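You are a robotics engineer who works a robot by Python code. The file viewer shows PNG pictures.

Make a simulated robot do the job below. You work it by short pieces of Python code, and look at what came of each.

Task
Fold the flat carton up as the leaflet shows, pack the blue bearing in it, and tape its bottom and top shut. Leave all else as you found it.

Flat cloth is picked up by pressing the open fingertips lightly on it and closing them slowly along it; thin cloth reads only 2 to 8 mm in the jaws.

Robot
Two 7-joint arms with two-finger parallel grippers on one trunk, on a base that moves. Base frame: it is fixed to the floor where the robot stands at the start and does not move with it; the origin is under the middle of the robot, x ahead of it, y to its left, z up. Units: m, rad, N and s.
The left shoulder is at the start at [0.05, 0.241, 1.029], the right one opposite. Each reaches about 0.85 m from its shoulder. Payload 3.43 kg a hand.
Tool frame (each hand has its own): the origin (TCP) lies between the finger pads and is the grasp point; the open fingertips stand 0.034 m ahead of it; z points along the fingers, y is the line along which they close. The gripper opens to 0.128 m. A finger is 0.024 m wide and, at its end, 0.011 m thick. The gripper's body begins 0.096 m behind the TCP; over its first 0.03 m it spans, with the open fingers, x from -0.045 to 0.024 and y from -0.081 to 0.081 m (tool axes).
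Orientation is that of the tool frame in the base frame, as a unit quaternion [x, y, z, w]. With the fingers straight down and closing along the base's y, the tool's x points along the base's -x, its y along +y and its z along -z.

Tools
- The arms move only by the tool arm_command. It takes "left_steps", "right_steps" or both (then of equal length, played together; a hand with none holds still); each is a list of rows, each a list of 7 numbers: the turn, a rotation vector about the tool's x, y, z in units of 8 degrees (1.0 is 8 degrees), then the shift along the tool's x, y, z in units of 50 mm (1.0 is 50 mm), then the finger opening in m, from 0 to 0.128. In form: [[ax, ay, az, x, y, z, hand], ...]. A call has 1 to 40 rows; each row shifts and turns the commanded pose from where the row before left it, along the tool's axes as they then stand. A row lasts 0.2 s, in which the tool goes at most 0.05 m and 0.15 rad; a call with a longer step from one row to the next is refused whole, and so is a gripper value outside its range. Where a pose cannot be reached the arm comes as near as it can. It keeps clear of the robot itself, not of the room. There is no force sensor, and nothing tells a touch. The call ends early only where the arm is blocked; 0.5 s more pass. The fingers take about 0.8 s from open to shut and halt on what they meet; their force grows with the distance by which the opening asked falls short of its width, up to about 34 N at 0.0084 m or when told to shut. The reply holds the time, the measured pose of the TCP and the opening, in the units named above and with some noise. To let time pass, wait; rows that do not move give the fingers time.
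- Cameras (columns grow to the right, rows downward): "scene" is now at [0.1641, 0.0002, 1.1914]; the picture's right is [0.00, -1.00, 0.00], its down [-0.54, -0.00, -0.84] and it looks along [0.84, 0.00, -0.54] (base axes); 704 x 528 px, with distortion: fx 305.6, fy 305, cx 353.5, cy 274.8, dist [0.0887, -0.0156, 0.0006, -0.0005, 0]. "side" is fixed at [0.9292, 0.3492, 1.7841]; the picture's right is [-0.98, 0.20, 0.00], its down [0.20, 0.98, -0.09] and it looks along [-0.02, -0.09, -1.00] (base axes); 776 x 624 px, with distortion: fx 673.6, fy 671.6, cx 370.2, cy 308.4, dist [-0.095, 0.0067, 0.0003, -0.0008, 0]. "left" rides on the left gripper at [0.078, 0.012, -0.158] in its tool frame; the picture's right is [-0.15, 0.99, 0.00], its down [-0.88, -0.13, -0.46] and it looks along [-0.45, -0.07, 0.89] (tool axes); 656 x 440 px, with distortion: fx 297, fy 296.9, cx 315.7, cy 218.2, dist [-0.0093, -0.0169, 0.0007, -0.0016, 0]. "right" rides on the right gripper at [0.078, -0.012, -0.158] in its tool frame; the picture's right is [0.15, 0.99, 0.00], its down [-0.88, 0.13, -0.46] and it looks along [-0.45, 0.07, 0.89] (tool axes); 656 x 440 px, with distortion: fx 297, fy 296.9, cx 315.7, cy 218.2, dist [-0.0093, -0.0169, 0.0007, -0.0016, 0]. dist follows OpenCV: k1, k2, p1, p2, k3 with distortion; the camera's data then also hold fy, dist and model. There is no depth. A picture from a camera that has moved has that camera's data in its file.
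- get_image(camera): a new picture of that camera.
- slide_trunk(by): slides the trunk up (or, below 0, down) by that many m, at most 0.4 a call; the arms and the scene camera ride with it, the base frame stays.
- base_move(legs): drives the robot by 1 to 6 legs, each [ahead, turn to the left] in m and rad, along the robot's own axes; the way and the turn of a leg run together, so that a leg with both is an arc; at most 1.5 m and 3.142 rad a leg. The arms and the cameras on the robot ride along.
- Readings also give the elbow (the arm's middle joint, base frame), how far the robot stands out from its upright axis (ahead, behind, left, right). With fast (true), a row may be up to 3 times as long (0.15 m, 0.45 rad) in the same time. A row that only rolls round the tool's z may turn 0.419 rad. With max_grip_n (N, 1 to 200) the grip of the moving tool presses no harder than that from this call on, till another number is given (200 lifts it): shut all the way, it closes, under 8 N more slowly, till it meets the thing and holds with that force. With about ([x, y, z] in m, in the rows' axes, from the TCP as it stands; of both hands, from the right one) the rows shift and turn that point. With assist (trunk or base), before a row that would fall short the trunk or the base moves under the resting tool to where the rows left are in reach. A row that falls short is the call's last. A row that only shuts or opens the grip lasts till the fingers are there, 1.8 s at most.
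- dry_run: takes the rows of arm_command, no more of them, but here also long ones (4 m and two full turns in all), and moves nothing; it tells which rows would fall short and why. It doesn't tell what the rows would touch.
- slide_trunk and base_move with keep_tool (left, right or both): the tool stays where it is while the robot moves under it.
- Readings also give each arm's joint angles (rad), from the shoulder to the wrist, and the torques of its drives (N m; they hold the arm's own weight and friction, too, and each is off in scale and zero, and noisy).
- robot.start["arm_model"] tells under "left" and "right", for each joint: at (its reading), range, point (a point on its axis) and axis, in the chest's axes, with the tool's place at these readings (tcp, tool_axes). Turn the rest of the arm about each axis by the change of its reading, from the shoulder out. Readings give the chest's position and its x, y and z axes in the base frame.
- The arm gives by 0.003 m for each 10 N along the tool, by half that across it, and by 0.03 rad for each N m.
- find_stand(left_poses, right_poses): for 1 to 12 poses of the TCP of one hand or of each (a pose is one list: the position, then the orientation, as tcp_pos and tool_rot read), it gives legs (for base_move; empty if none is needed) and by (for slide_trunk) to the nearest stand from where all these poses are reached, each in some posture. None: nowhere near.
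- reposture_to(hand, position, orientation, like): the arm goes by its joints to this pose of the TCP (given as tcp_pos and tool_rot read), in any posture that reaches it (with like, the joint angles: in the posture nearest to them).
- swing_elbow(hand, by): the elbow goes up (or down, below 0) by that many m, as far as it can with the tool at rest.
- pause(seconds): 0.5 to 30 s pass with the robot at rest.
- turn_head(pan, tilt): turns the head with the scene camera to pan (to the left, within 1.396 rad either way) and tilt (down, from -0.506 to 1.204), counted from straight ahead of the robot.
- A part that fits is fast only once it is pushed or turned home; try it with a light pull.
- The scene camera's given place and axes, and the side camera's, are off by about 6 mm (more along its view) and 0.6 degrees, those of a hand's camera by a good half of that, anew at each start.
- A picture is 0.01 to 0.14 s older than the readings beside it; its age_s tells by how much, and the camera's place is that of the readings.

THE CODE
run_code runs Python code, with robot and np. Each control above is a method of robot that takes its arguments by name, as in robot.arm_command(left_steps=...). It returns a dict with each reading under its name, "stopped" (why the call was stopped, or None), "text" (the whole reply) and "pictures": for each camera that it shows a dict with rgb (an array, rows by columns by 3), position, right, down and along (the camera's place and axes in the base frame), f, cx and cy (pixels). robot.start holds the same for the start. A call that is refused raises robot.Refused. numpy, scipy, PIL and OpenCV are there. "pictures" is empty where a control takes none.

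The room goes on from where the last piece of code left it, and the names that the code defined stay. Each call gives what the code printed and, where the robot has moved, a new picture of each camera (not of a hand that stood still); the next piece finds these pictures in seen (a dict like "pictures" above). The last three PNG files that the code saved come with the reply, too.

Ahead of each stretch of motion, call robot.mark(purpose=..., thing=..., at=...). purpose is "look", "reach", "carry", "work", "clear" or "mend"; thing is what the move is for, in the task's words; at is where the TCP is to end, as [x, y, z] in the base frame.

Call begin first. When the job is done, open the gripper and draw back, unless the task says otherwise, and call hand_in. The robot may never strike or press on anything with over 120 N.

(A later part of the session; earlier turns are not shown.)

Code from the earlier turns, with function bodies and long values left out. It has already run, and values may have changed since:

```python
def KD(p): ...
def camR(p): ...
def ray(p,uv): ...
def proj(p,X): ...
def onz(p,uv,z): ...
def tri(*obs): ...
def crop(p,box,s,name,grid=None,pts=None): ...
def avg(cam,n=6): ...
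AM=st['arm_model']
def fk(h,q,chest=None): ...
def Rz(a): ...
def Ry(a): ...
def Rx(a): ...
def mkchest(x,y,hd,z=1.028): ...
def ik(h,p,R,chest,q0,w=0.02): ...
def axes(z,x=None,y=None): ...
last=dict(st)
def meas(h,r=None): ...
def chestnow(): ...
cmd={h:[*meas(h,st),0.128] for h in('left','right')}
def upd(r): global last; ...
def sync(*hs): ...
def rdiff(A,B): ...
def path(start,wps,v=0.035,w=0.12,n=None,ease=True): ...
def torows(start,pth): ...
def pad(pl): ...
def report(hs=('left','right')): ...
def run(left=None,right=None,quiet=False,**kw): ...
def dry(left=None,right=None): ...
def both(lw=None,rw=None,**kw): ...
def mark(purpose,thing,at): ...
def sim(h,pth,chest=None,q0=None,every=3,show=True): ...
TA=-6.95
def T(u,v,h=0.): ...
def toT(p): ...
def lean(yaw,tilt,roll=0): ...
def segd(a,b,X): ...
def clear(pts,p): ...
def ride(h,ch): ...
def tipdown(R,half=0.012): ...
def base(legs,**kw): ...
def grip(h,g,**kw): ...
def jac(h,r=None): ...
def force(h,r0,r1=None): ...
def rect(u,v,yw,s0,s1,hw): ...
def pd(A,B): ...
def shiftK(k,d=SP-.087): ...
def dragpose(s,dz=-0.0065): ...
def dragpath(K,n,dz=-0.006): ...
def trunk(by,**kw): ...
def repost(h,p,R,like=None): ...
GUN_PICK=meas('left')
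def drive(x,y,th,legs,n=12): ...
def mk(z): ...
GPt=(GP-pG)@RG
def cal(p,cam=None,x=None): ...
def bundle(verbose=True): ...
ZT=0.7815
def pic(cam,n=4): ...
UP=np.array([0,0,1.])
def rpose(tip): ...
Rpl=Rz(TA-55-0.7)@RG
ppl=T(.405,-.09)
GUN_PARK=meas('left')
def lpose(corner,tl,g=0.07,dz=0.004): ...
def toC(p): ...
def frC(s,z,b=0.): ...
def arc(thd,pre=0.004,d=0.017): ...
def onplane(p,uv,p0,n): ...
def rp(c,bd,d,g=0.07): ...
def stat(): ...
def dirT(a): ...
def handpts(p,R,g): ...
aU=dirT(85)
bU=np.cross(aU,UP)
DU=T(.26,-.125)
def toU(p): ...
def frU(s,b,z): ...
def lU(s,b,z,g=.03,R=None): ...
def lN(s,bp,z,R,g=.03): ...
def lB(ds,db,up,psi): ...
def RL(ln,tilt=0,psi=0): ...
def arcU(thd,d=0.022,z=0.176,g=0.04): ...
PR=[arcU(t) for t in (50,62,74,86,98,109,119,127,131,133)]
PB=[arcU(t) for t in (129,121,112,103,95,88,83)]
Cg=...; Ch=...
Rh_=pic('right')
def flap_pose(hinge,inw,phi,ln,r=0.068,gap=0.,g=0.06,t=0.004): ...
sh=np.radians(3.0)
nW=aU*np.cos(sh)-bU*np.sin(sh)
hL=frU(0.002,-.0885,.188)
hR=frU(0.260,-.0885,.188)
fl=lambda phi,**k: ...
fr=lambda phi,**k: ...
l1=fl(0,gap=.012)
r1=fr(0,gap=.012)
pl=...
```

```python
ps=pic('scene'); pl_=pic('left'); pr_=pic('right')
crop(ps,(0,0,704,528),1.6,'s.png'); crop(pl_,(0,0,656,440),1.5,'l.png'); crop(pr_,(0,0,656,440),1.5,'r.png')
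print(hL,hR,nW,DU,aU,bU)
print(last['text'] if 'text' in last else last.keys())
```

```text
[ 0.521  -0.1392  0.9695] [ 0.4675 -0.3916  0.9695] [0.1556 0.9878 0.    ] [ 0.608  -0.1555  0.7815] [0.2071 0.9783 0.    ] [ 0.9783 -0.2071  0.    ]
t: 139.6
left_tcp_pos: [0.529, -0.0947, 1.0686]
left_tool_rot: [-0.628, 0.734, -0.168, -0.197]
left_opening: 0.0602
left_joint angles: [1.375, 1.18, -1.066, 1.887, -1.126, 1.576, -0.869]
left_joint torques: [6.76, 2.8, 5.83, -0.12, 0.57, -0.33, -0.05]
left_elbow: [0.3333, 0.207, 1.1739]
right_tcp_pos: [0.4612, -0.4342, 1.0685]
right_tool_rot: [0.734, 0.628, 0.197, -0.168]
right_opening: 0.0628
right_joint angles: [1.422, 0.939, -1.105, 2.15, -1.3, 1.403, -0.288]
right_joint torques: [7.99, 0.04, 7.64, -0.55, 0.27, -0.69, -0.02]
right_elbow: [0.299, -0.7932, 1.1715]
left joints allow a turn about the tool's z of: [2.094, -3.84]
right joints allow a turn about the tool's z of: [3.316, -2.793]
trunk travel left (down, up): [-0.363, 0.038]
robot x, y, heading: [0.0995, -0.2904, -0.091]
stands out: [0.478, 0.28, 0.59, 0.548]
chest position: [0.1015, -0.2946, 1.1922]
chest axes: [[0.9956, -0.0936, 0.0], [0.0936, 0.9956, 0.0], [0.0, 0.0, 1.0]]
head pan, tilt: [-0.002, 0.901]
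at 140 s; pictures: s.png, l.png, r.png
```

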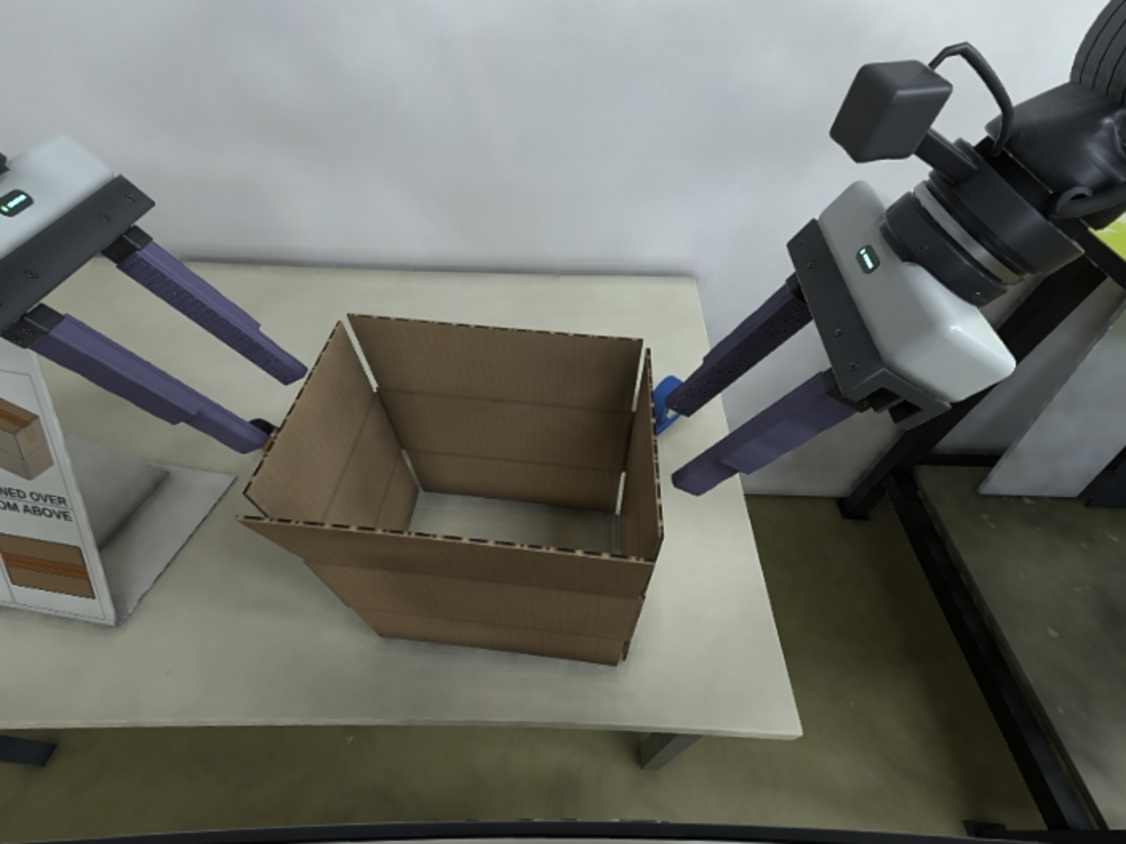

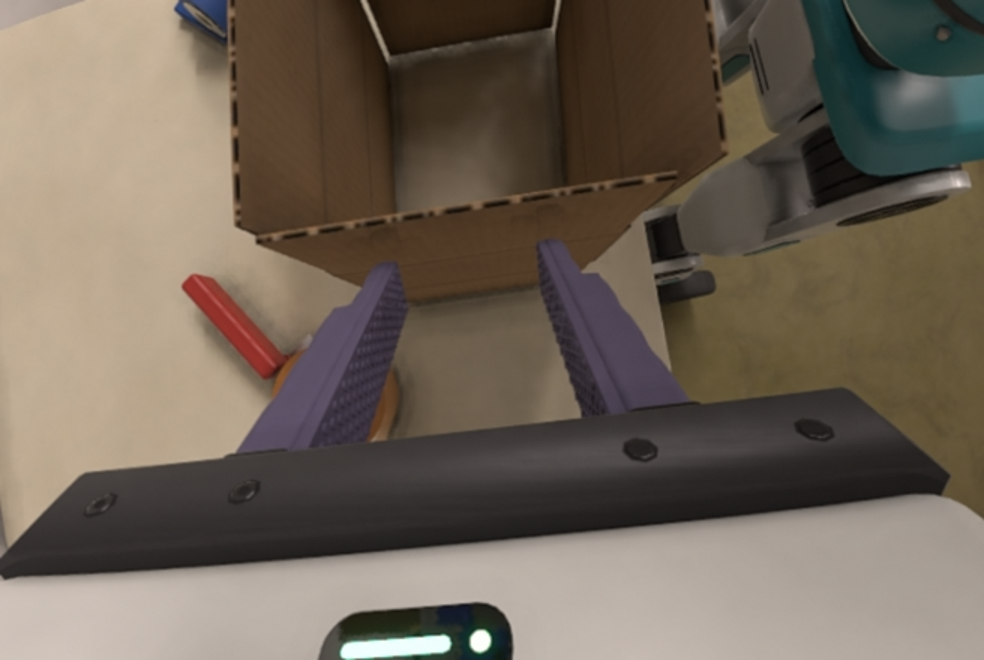

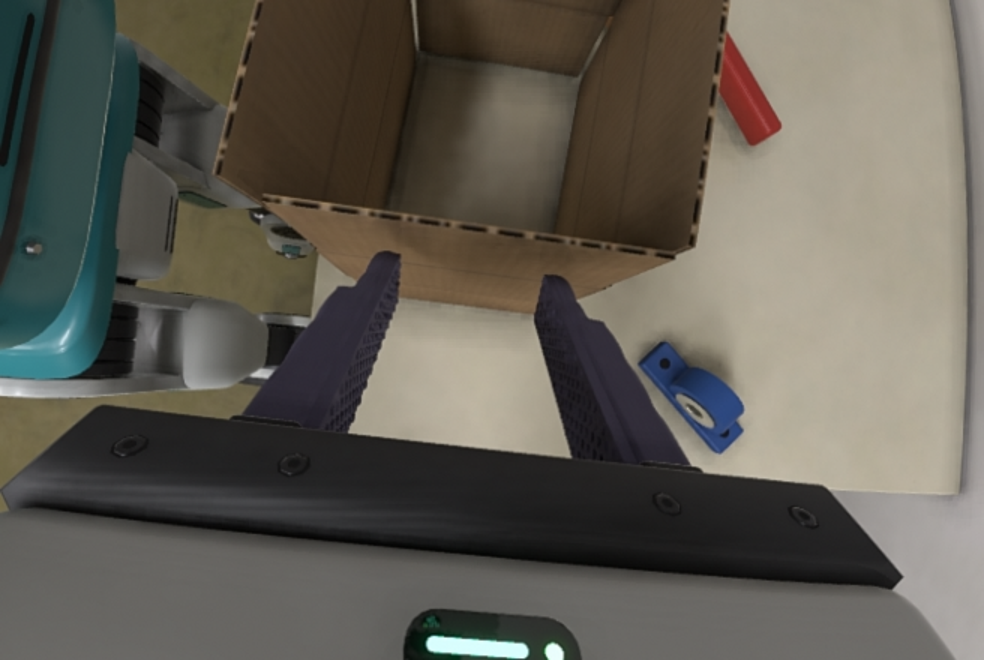

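```python
phis=[0,8,20,33,46,59,72,81,85]
L_=[fl(p) for p in phis]; R_=[fr(p) for p in phis]
full=[0,8,20,33,46,59,72,85,100,115,130,135]
dry(left=[fl(p) for p in full],right=[fr(p) for p in full])
mark("work","fold the two short bottom flaps of the carton in",fr(135)[0])
r0=last
run(left=L_,right=R_)
print(force('left',r0),force('right',r0))
ps=pic('scene'); pl_=pic('left'); pr_=pic('right')
crop(ps,(0,0,704,528),1.6,'s.png'); crop(pl_,(0,0,656,440),1.3,'l.png'); crop(pr_,(0,0,656,440),1.3,'r.png')
```

```text
dry 12 rows: every row is in reach
t 141.7 chest [0.1007, -0.2933, 1.1955]
left p [ 0.513  -0.1857  1.0222] err mm [-0.4  1.8  6.6] rot err [ 0.1 -0.  -0.3] open 0.0602 
   q [1.312, 1.007, -1.154, 2.012, -1.295, 1.393, -0.654] elbow [0.375, 0.1761, 1.1575] tau [4.17, 0.75, 2.51, 0.45, -0.24, -0.63, 0.05]
right p [ 0.4762 -0.3424  1.0176] err mm [1.  0.8 2. ] rot err [-0.2 -0.2  0.1] open 0.0599 
   q [1.37, 0.656, -1.253, 2.098, -1.566, 1.297, -0.099] elbow [0.3634, -0.7359, 1.1489] tau [7.32, -1.07, 6.3, 0.81, 0.38, -1.13, -0.04]
[-2.3264  5.9355 10.7241] [ 0.2865 -3.7695  2.8999]
at 142 s; pictures: scene, right, left, side, s.png, l.png, r.png
```

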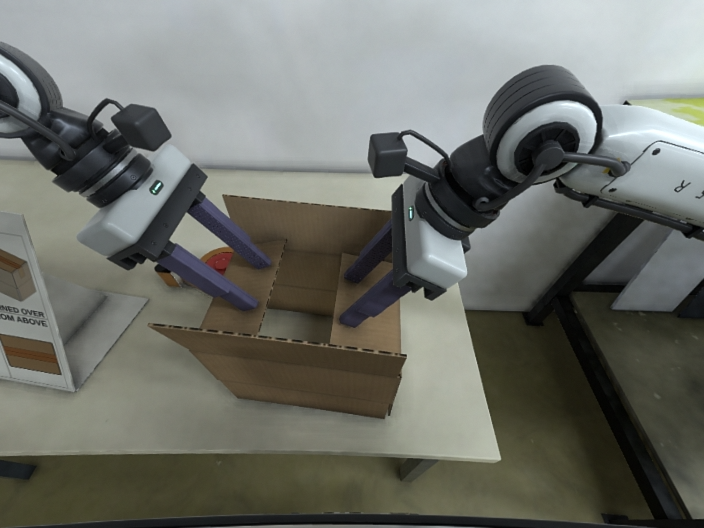

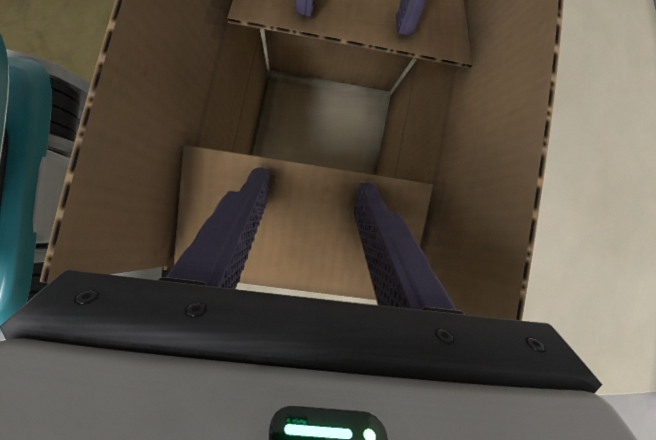

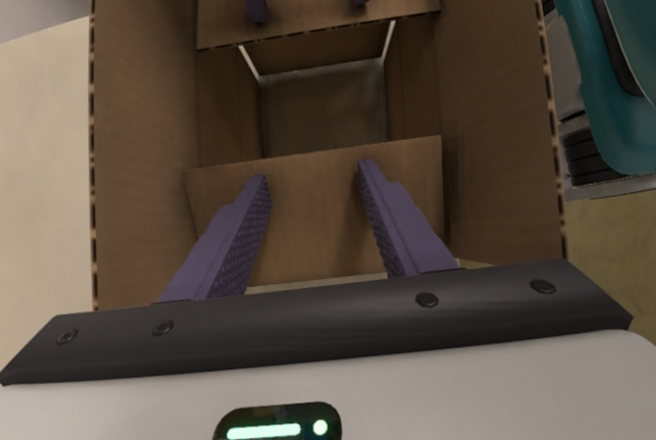

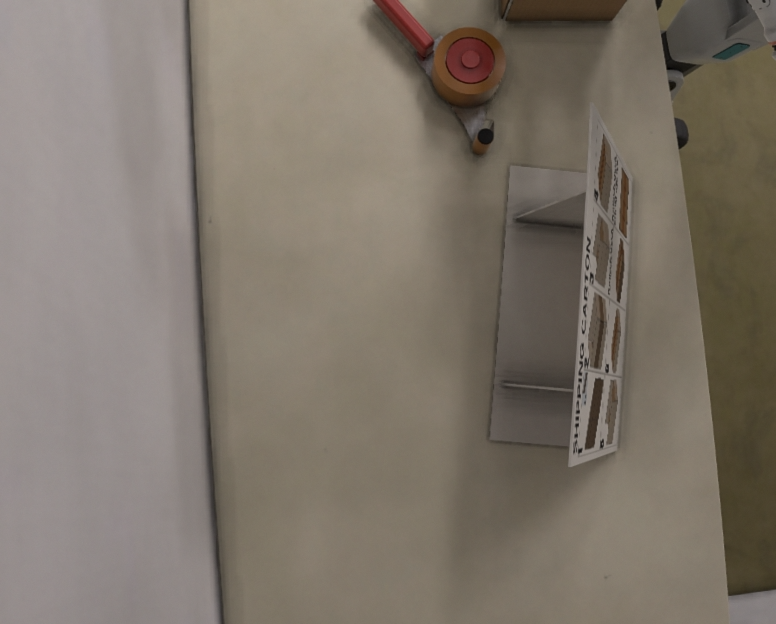

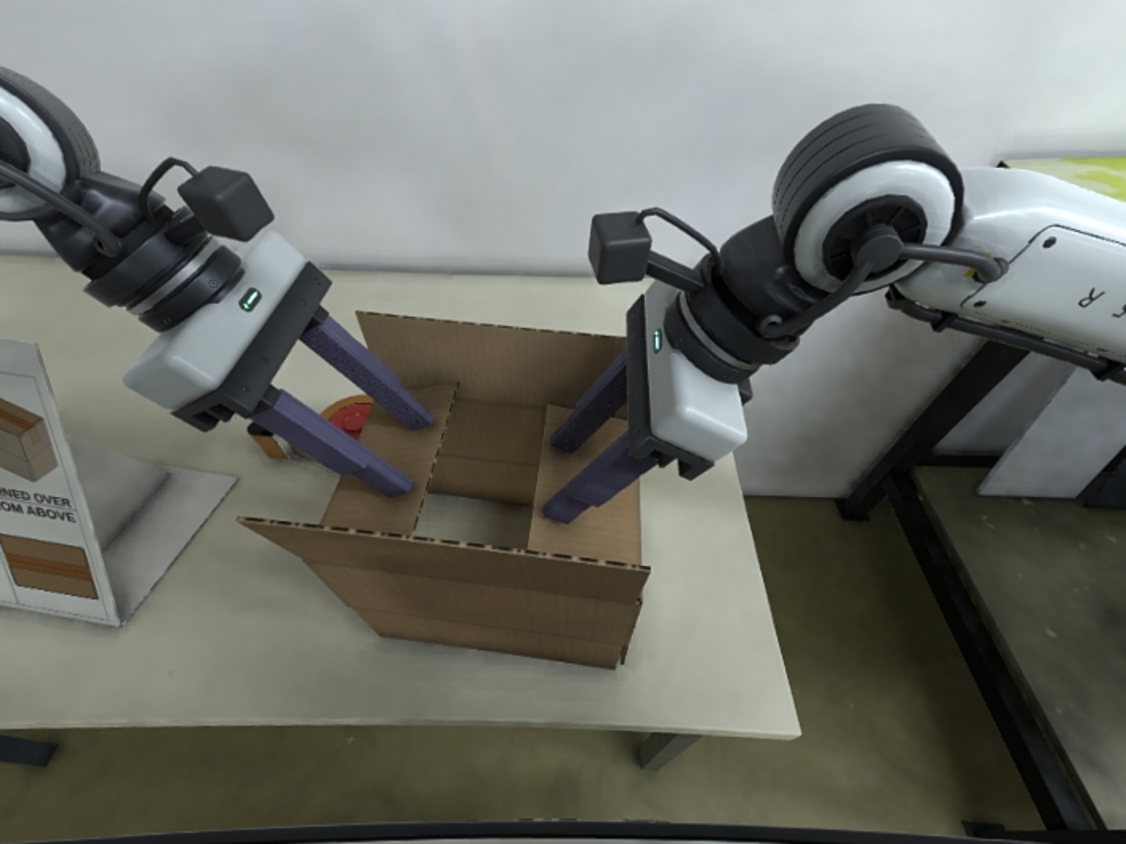

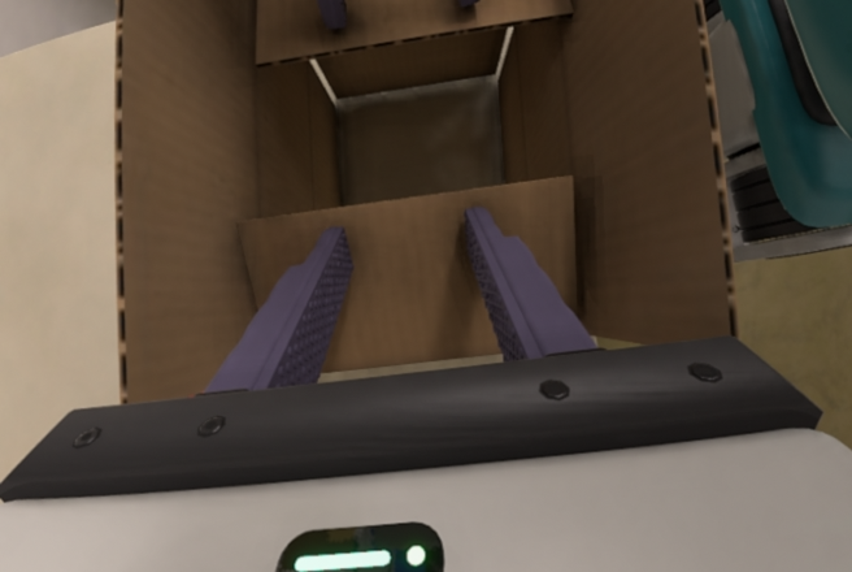

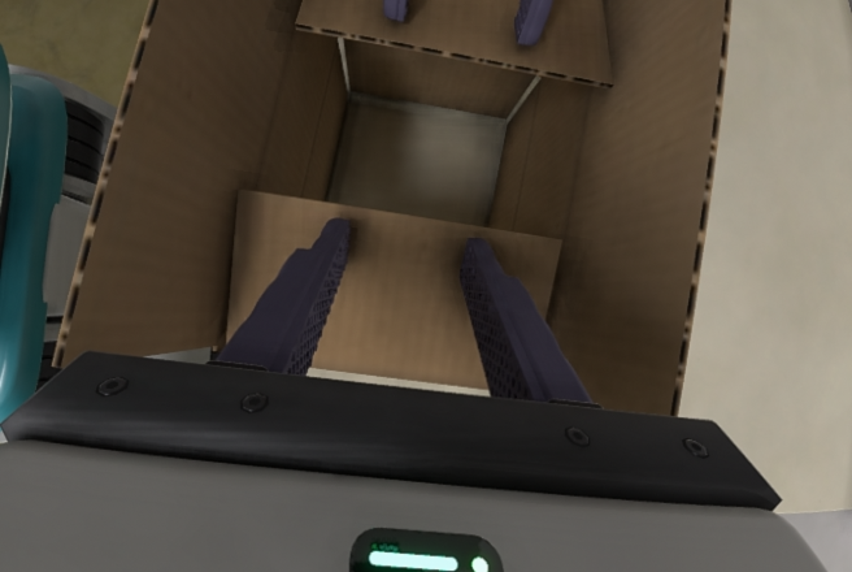

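```python
crop(ps,(180,180,420,380),5,'s.png',grid=20); crop(pl_,(150,0,500,330),3.4,'l.png',grid=20); crop(pr_,(160,0,520,320),3.4,'r.png',grid=20)
```

```text
at 142 s; pictures: s.png, l.png, r.png
```

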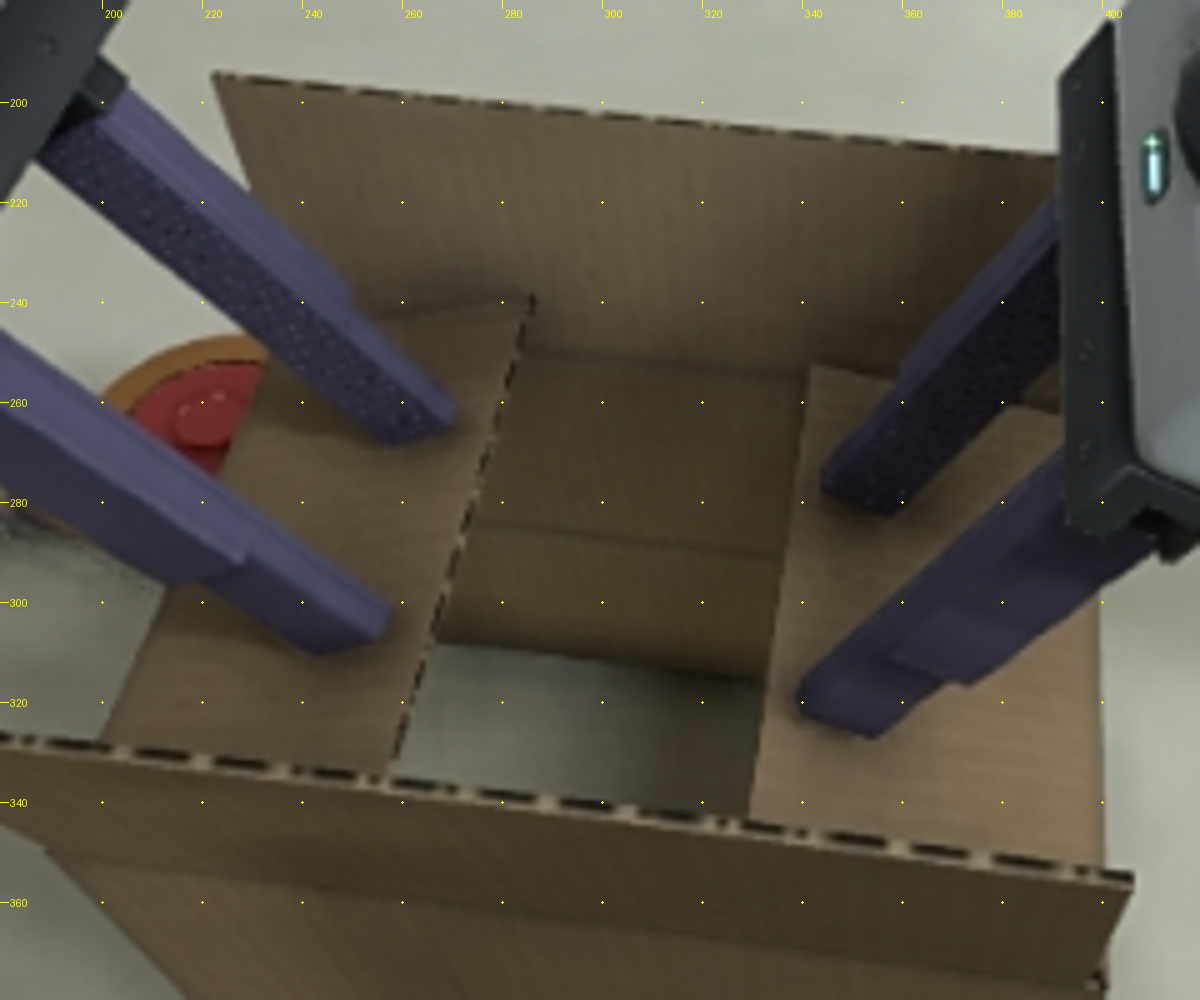

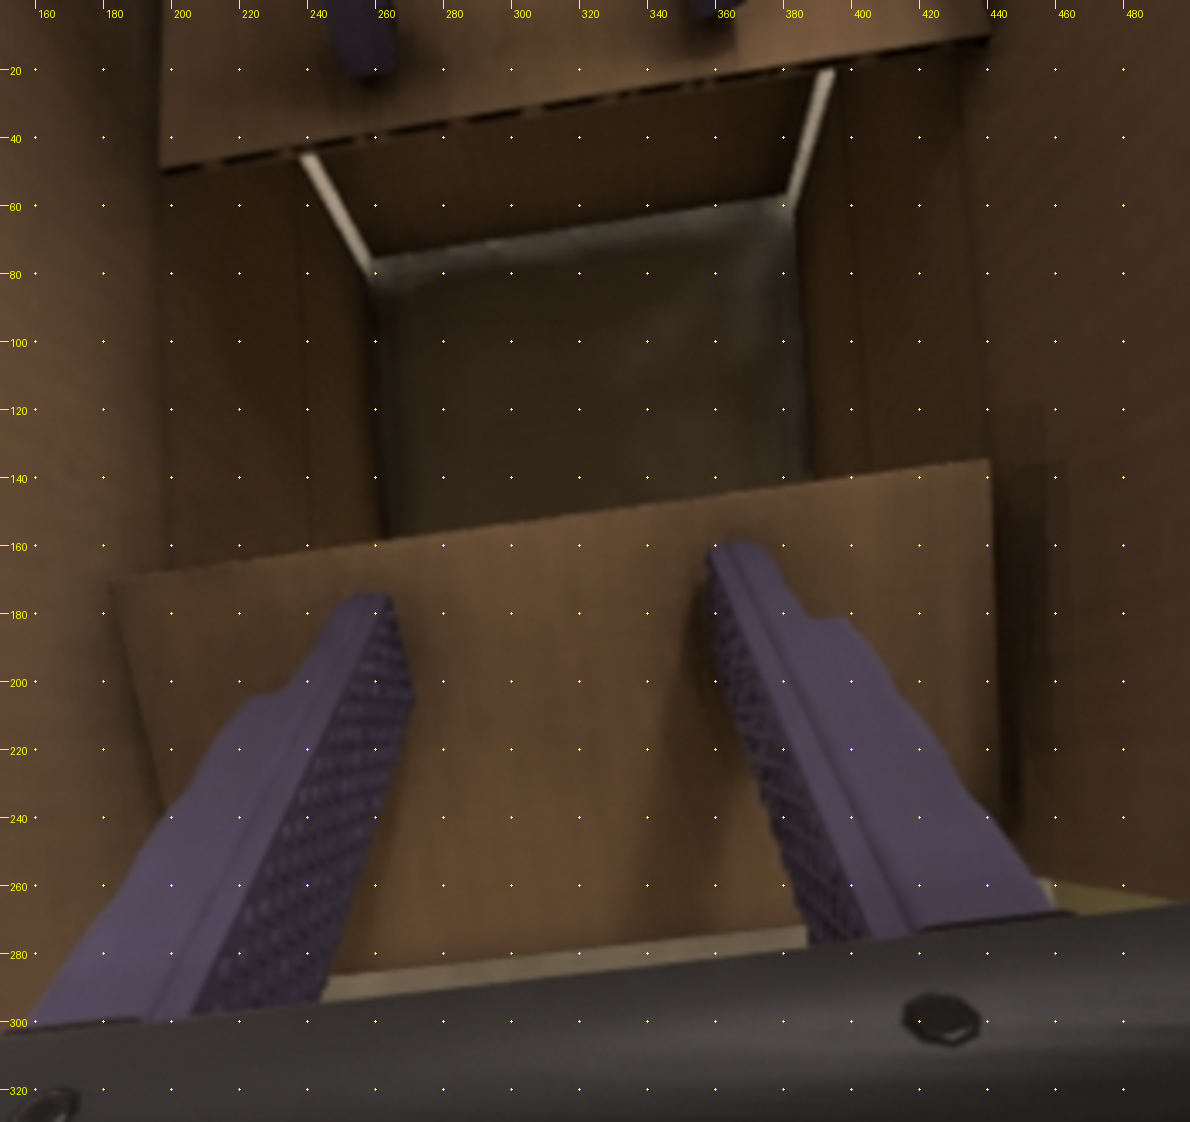

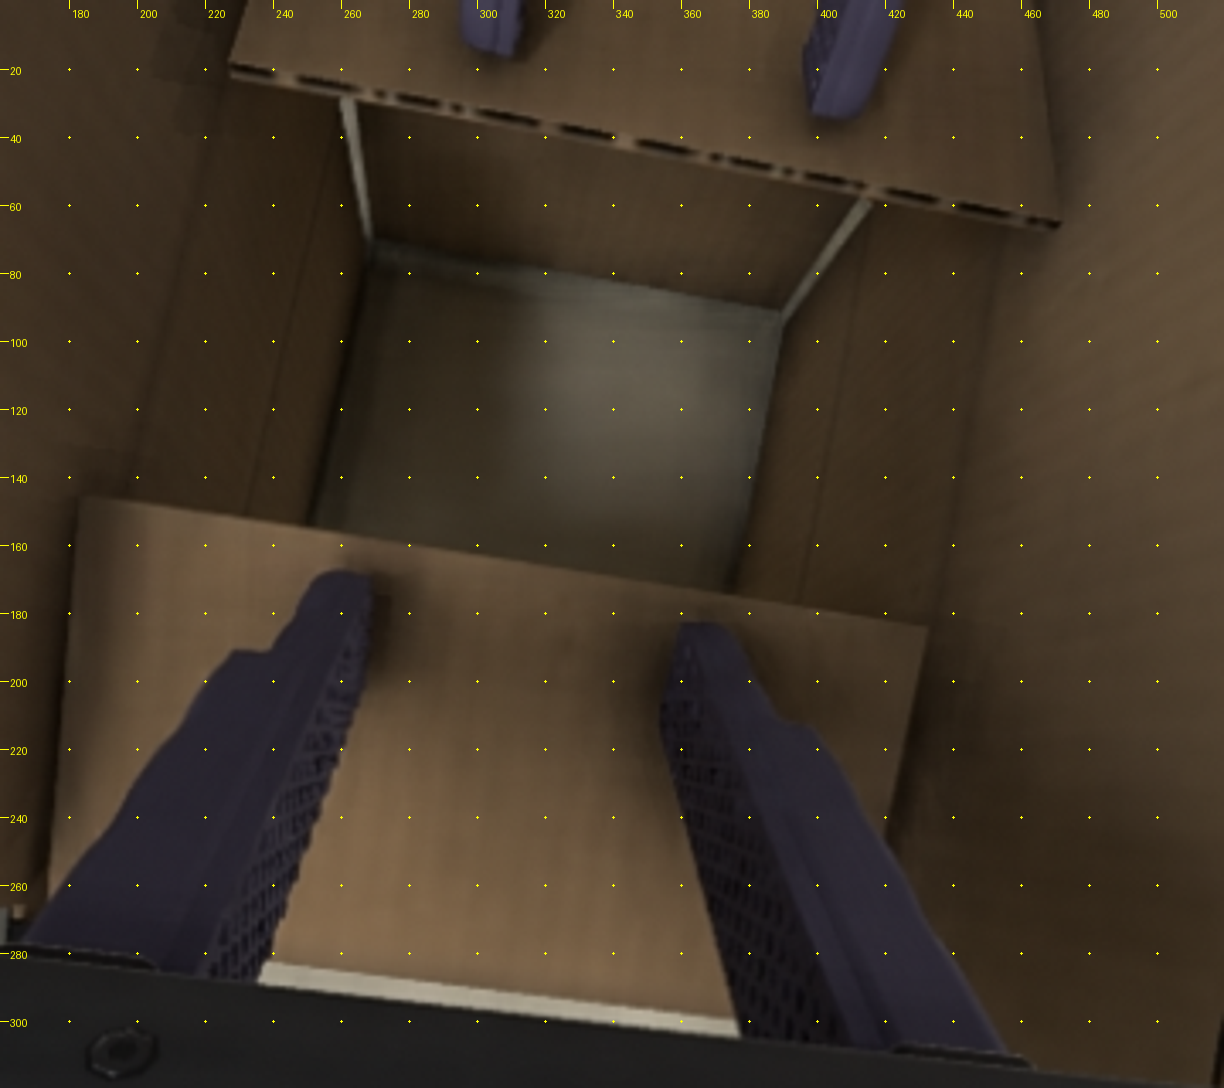

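```python
def tU(obs):
    r=tri(obs); p=r[0] if isinstance(r,tuple) else r
    return np.round(toU(p),4), (r[1:] if isinstance(r,tuple) else '')
try:
    print('Lfar',tU([(ps,(285.5,239)),(pl_,(181.5,171)),(pr_,(471.5,65))]))
    print('Lnear',tU([(pl_,(440.5,134.5)),(pr_,(227.5,19))]))
    print('Rfar',tU([(ps,(341.5,253)),(pl_,(197,49)),(pr_,(432.5,184))]))
    print('Rnear',tU([(pl_,(440.5,10)),(pr_,(183,145.5))]))
except Exception as e: print(e)
for nm,px in dict(farL=(222,194.5),nearR=(405.5,355)).items(): print(nm,toU(onz(ps,px,ZT+.284)))
```

```text
too many values to unpack (expected 2)
farL [0.0033 0.0066 0.284 ]
nearR [ 0.2594 -0.2012  0.284 ]
at 142 s; pictures: none, as the robot has not moved
```

```python
def tU(obs):
    p,e=tri(*obs); return np.round(toU(p),4),e
print('Lfar',tU([(ps,(285.5,239)),(pl_,(181.5,171)),(pr_,(471.5,65))]))
print('Lnear',tU([(pl_,(440.5,134.5)),(pr_,(227.5,19))]))
print('Rfar',tU([(ps,(341.5,253)),(pl_,(197,49)),(pr_,(432.5,184))]))
print('Rnear',tU([(pl_,(440.5,10)),(pr_,(183,145.5))]))
print(toU(hL),toU(hR))
for h in('left','right'):
    p,R=meas(h)[:2]; print(h,toU(p+R[:,2]*.034-R[:,0]*.012))
```

```text
Lfar (array([0.0829, 0.0013, 0.2176]), [0.0033, 0.0032, 0.0005])
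Lnear (array([ 0.0912, -0.1692,  0.2194]), [0.0002, 0.0002])
Rfar (array([ 0.1714, -0.0115,  0.2113]), [0.0031, 0.0026, 0.0009])
Rnear (array([ 0.1789, -0.1817,  0.2127]), [0.0008, 0.0008])
[ 0.002  -0.0885  0.188 ] [ 0.26   -0.0885  0.188 ]
left [ 0.0557 -0.0863  0.2052]
right [ 0.2036 -0.0904  0.2006]
at 142 s; pictures: none, as the robot has not moved
```

```python
phis=[91,101,112,122,130,134]
run(left=[fl(p) for p in phis],right=[fr(p) for p in phis])
print(force('left',r0),force('right',r0))
ps=pic('scene'); pl_=pic('left'); pr_=pic('right')
crop(ps,(180,180,420,380),5,'s.png',grid=20); crop(pl_,(150,0,500,330),3.4,'l.png',grid=20); crop(pr_,(160,0,520,320),3.4,'r.png',grid=20)
for h in('left','right'):
    p,R=meas(h)[:2]; print(h,toU(p+R[:,2]*.034-R[:,0]*.012))
```

```text
t 143.4 chest [0.1009, -0.2943, 1.1952]
left p [ 0.5159 -0.1823  0.9662] err mm [ 1.4 -1.9  1.6] rot err [-0.4 -0.  -0.3] open 0.0602 
   q [1.196, 1.03, -1.201, 2.011, -1.382, 1.286, -0.728] elbow [0.3643, 0.1803, 1.1393] tau [6.22, 4.77, 4.8, -0.29, -0.25, 0.32, 0.01]
right p [ 0.4742 -0.3487  0.9652] err mm [0.2 1.7 0.6] rot err [ 0.3 -0.   0.1] open 0.0599 
   q [1.26, 0.695, -1.316, 2.108, -1.674, 1.213, -0.148] elbow [0.3485, -0.7443, 1.1222] tau [7.5, 0.31, 6.53, 1.51, -0.08, 0.23, -0.08]
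[-0.9506 -3.5914  2.3403] [1.4182 2.6359 1.3955]
left [ 0.0521 -0.0842  0.1493]
right [ 0.2099 -0.0913  0.1483]
at 144 s; pictures: scene, right, left, side, s.png, l.png, r.png
```

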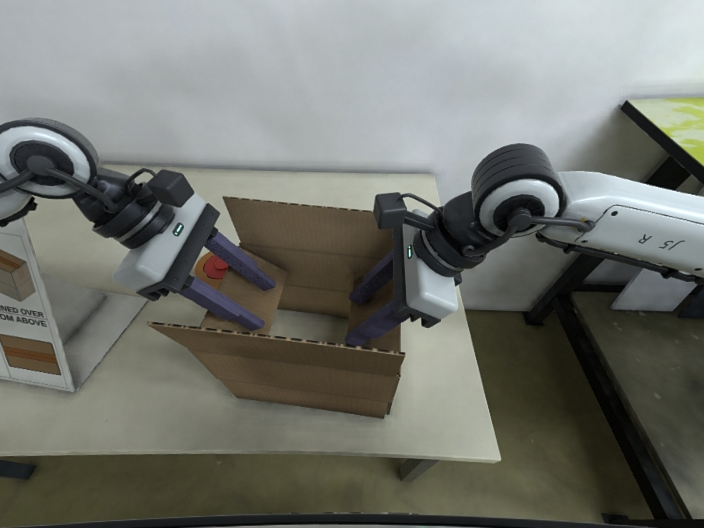

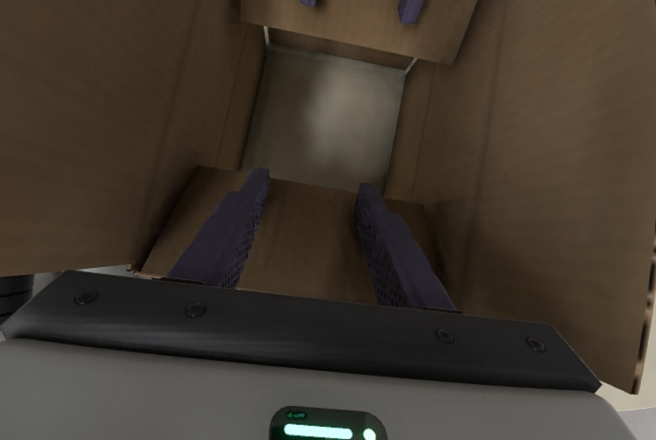

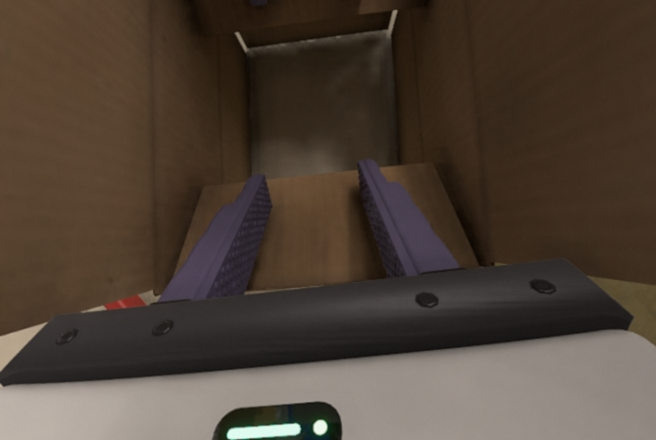

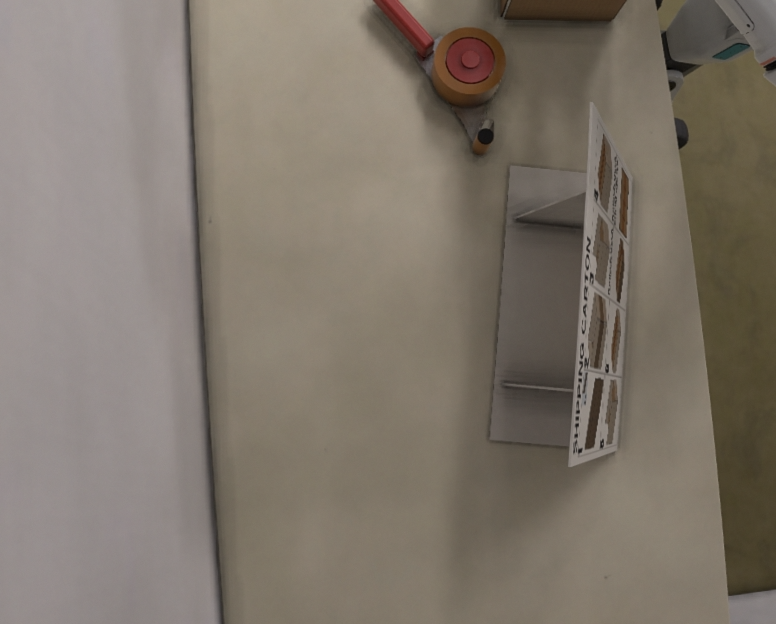

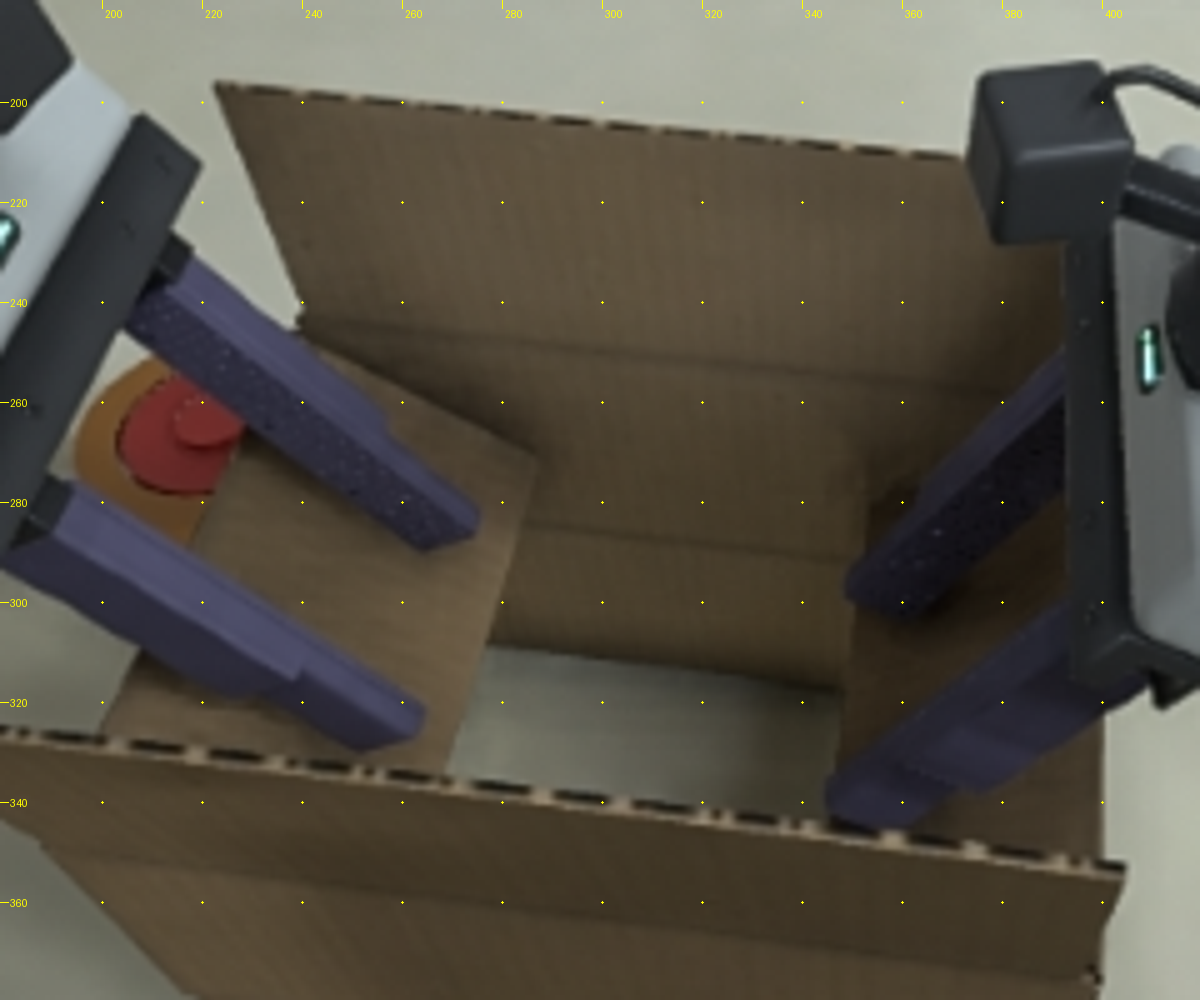

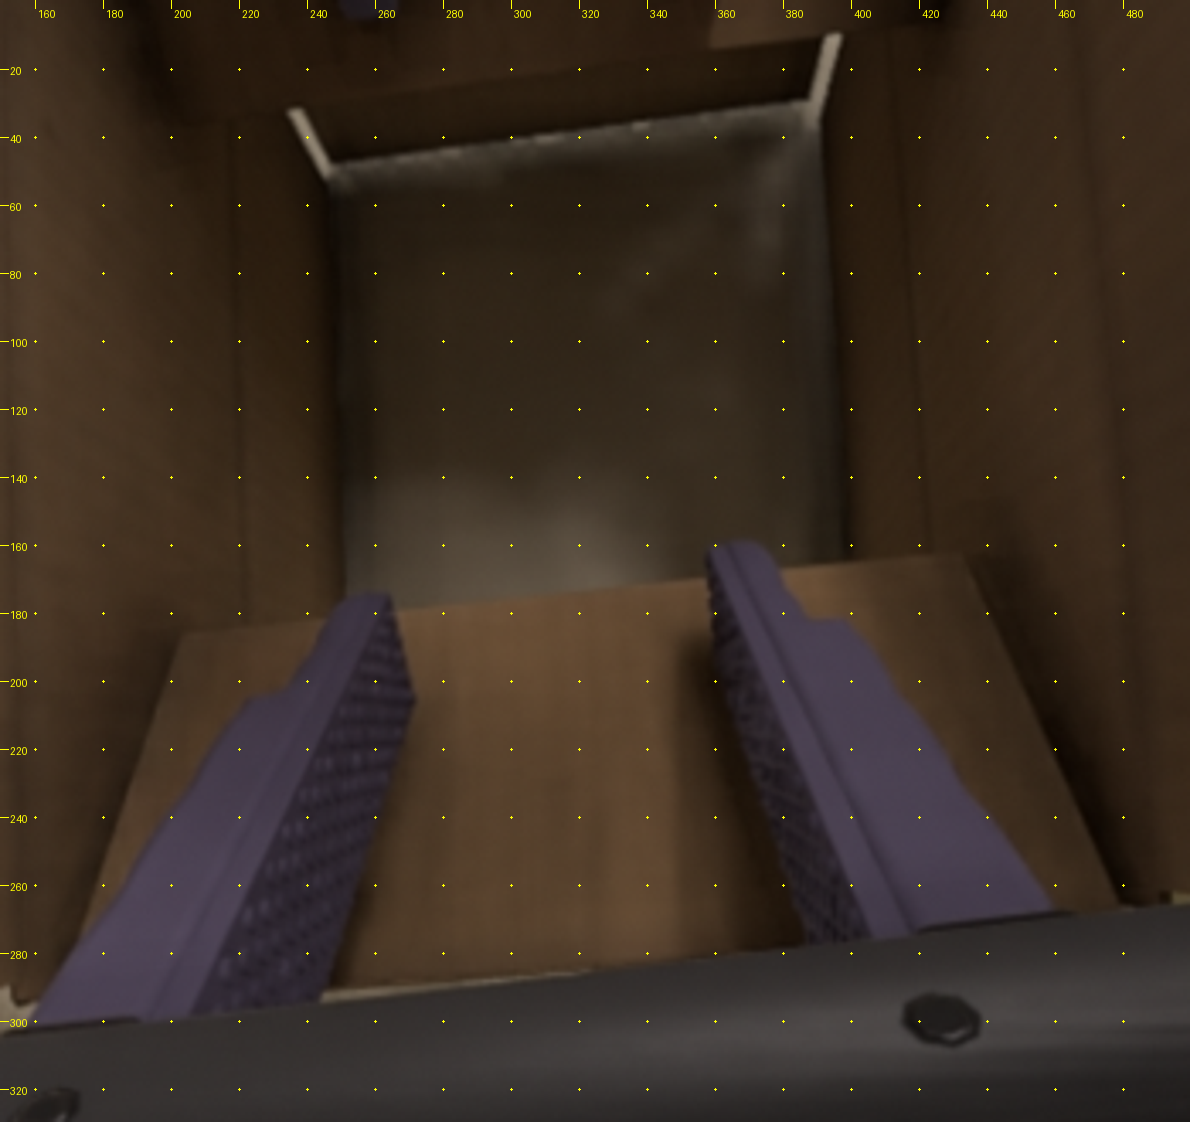

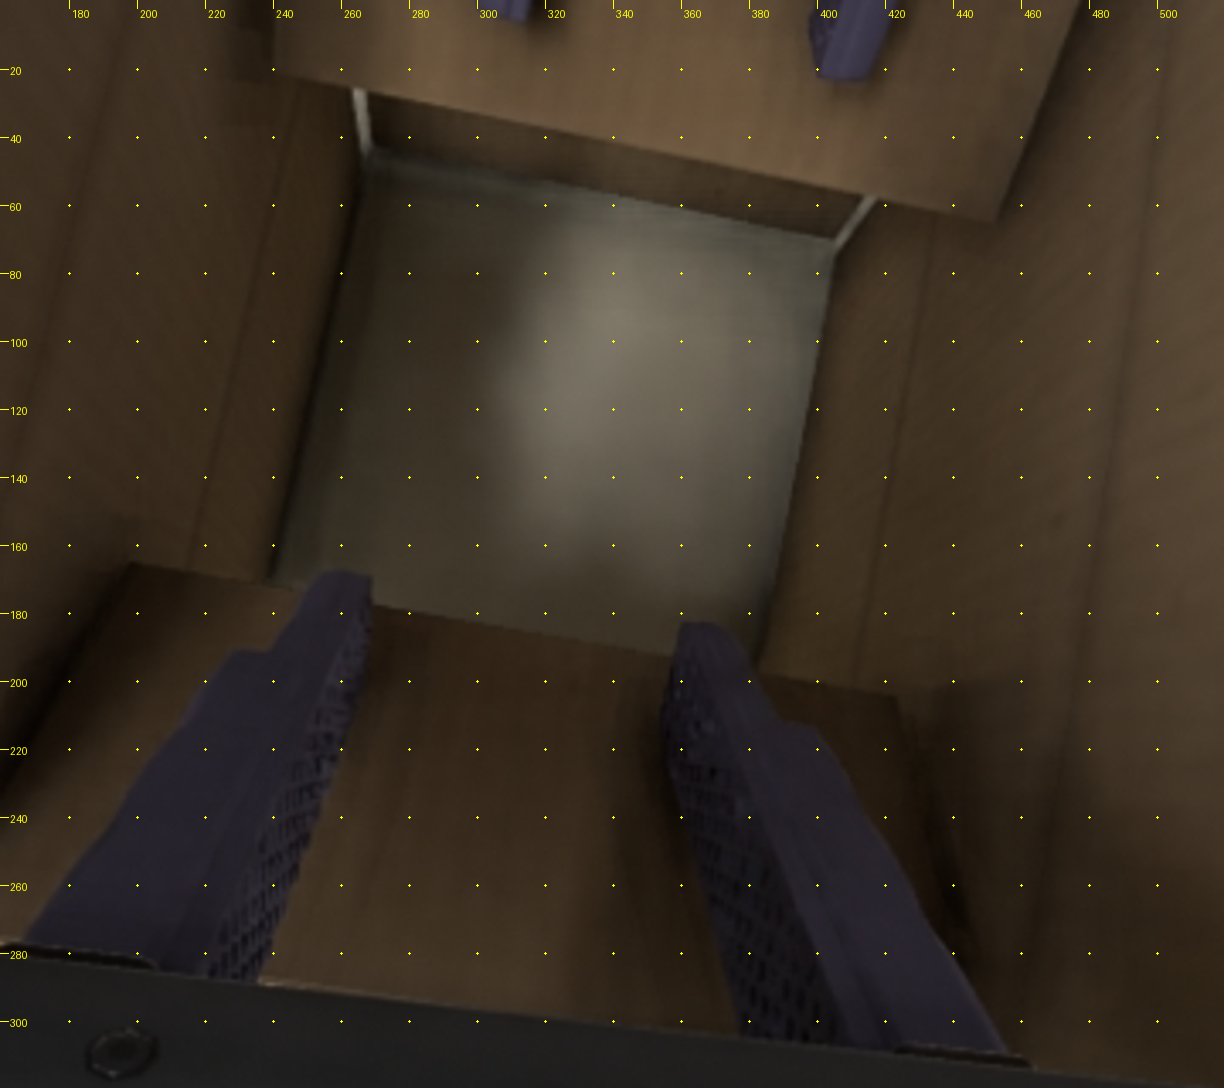

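```python
print('Lfar',tU([(ps,(287.5,271)),(pl_,(203,186)),(pr_,(452.5,64))]))
print('Lnear',tU([(pl_,(433,162.5)),(pr_,(240.5,20))]))
print('Rfar',tU([(pl_,(205,36)),(pr_,(423,204.5))]))
print('Rnear',tU([(pl_,(424,6)),(pr_,(198,165.5))]))
for nm,px in dict(farL=(222.5,196),nearR=(404,353.3)).items(): print(nm,toU(onz(ps,px,ZT+.284)))
print('centre T',toT(frU(.131,-.0885,0)))
```

```text
Lfar (array([0.0708, 0.0023, 0.1336]), [0.0013, 0.0028, 0.0015])
Lnear (array([ 0.0734, -0.1716,  0.1321]), [0.0005, 0.0005])
Rfar (array([ 0.1899, -0.0062,  0.137 ]), [0.0012, 0.0012])
Rnear (array([ 0.1931, -0.1775,  0.1358]), [0.0016, 0.0016])
farL [0.0056 0.0034 0.284 ]
nearR [ 0.2579 -0.1992  0.284 ]
centre T [ 0.1604 -0.2478 -0.    ]
at 144 s; pictures: none, as the robot has not moved
```

```python
print(GUN_PARK); print(ppl,Rpl); print(GUN_PICK); print(np.round(GPt,3))
print('z in T', Rz(-TA)@Rpl[:,2], 'x in T',Rz(-TA)@Rpl[:,0])
for h in AM: print(h,np.round(AM[h]['range'],2).tolist()); print(np.round(AM[h]['point'],3).tolist())
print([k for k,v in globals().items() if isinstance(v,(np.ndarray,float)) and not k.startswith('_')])
```

```text
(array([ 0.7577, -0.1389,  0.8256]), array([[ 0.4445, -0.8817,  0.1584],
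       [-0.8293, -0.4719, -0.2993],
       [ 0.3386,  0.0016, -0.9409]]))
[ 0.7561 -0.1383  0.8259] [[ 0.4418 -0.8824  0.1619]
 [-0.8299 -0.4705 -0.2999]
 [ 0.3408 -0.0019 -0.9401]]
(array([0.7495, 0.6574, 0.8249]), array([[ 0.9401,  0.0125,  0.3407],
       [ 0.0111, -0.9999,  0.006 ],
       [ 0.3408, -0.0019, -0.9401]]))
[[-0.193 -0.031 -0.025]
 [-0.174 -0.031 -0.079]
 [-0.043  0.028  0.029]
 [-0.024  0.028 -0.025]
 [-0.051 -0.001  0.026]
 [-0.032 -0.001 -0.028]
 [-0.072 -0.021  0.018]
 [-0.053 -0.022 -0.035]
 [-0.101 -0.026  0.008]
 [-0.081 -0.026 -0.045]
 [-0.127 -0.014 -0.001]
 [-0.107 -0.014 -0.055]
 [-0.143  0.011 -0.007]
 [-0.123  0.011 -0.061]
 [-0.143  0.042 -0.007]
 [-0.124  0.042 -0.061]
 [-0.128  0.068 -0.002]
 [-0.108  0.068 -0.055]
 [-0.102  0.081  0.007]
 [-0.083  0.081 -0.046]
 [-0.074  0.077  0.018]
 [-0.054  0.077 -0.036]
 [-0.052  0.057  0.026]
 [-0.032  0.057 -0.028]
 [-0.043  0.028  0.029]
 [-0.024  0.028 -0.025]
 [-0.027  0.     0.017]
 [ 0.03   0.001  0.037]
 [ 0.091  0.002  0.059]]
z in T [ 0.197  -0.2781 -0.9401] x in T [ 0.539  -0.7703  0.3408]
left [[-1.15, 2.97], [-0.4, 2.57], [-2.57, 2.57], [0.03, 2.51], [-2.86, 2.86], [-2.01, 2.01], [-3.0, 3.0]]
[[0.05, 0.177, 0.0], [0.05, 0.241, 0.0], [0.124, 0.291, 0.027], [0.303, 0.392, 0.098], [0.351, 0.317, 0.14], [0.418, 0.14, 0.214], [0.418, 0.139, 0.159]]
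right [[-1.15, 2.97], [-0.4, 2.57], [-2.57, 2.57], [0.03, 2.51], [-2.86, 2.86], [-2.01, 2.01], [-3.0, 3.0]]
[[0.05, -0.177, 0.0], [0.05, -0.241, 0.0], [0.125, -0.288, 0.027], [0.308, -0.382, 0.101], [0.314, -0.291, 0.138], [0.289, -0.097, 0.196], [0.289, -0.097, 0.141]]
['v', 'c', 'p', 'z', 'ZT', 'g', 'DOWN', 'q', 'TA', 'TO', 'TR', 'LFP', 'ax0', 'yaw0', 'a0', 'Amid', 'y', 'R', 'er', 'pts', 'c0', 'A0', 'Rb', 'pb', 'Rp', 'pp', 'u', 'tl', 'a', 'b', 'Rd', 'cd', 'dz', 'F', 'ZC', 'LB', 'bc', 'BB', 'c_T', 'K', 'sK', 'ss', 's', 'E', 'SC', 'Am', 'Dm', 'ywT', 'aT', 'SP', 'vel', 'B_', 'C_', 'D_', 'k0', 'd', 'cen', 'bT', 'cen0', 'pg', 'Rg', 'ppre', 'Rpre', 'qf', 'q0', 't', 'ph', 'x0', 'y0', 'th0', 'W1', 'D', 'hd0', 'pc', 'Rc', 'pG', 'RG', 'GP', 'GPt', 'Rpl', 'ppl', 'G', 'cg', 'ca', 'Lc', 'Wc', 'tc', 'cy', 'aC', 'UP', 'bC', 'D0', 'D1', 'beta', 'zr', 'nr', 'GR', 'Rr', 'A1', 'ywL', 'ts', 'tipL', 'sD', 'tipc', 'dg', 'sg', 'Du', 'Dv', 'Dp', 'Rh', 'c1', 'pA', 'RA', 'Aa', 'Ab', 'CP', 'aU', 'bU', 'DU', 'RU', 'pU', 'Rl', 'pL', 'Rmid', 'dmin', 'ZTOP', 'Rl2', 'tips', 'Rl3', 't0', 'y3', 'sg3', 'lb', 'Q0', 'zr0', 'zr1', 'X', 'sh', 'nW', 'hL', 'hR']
at 144 s; pictures: none, as the robot has not moved
```

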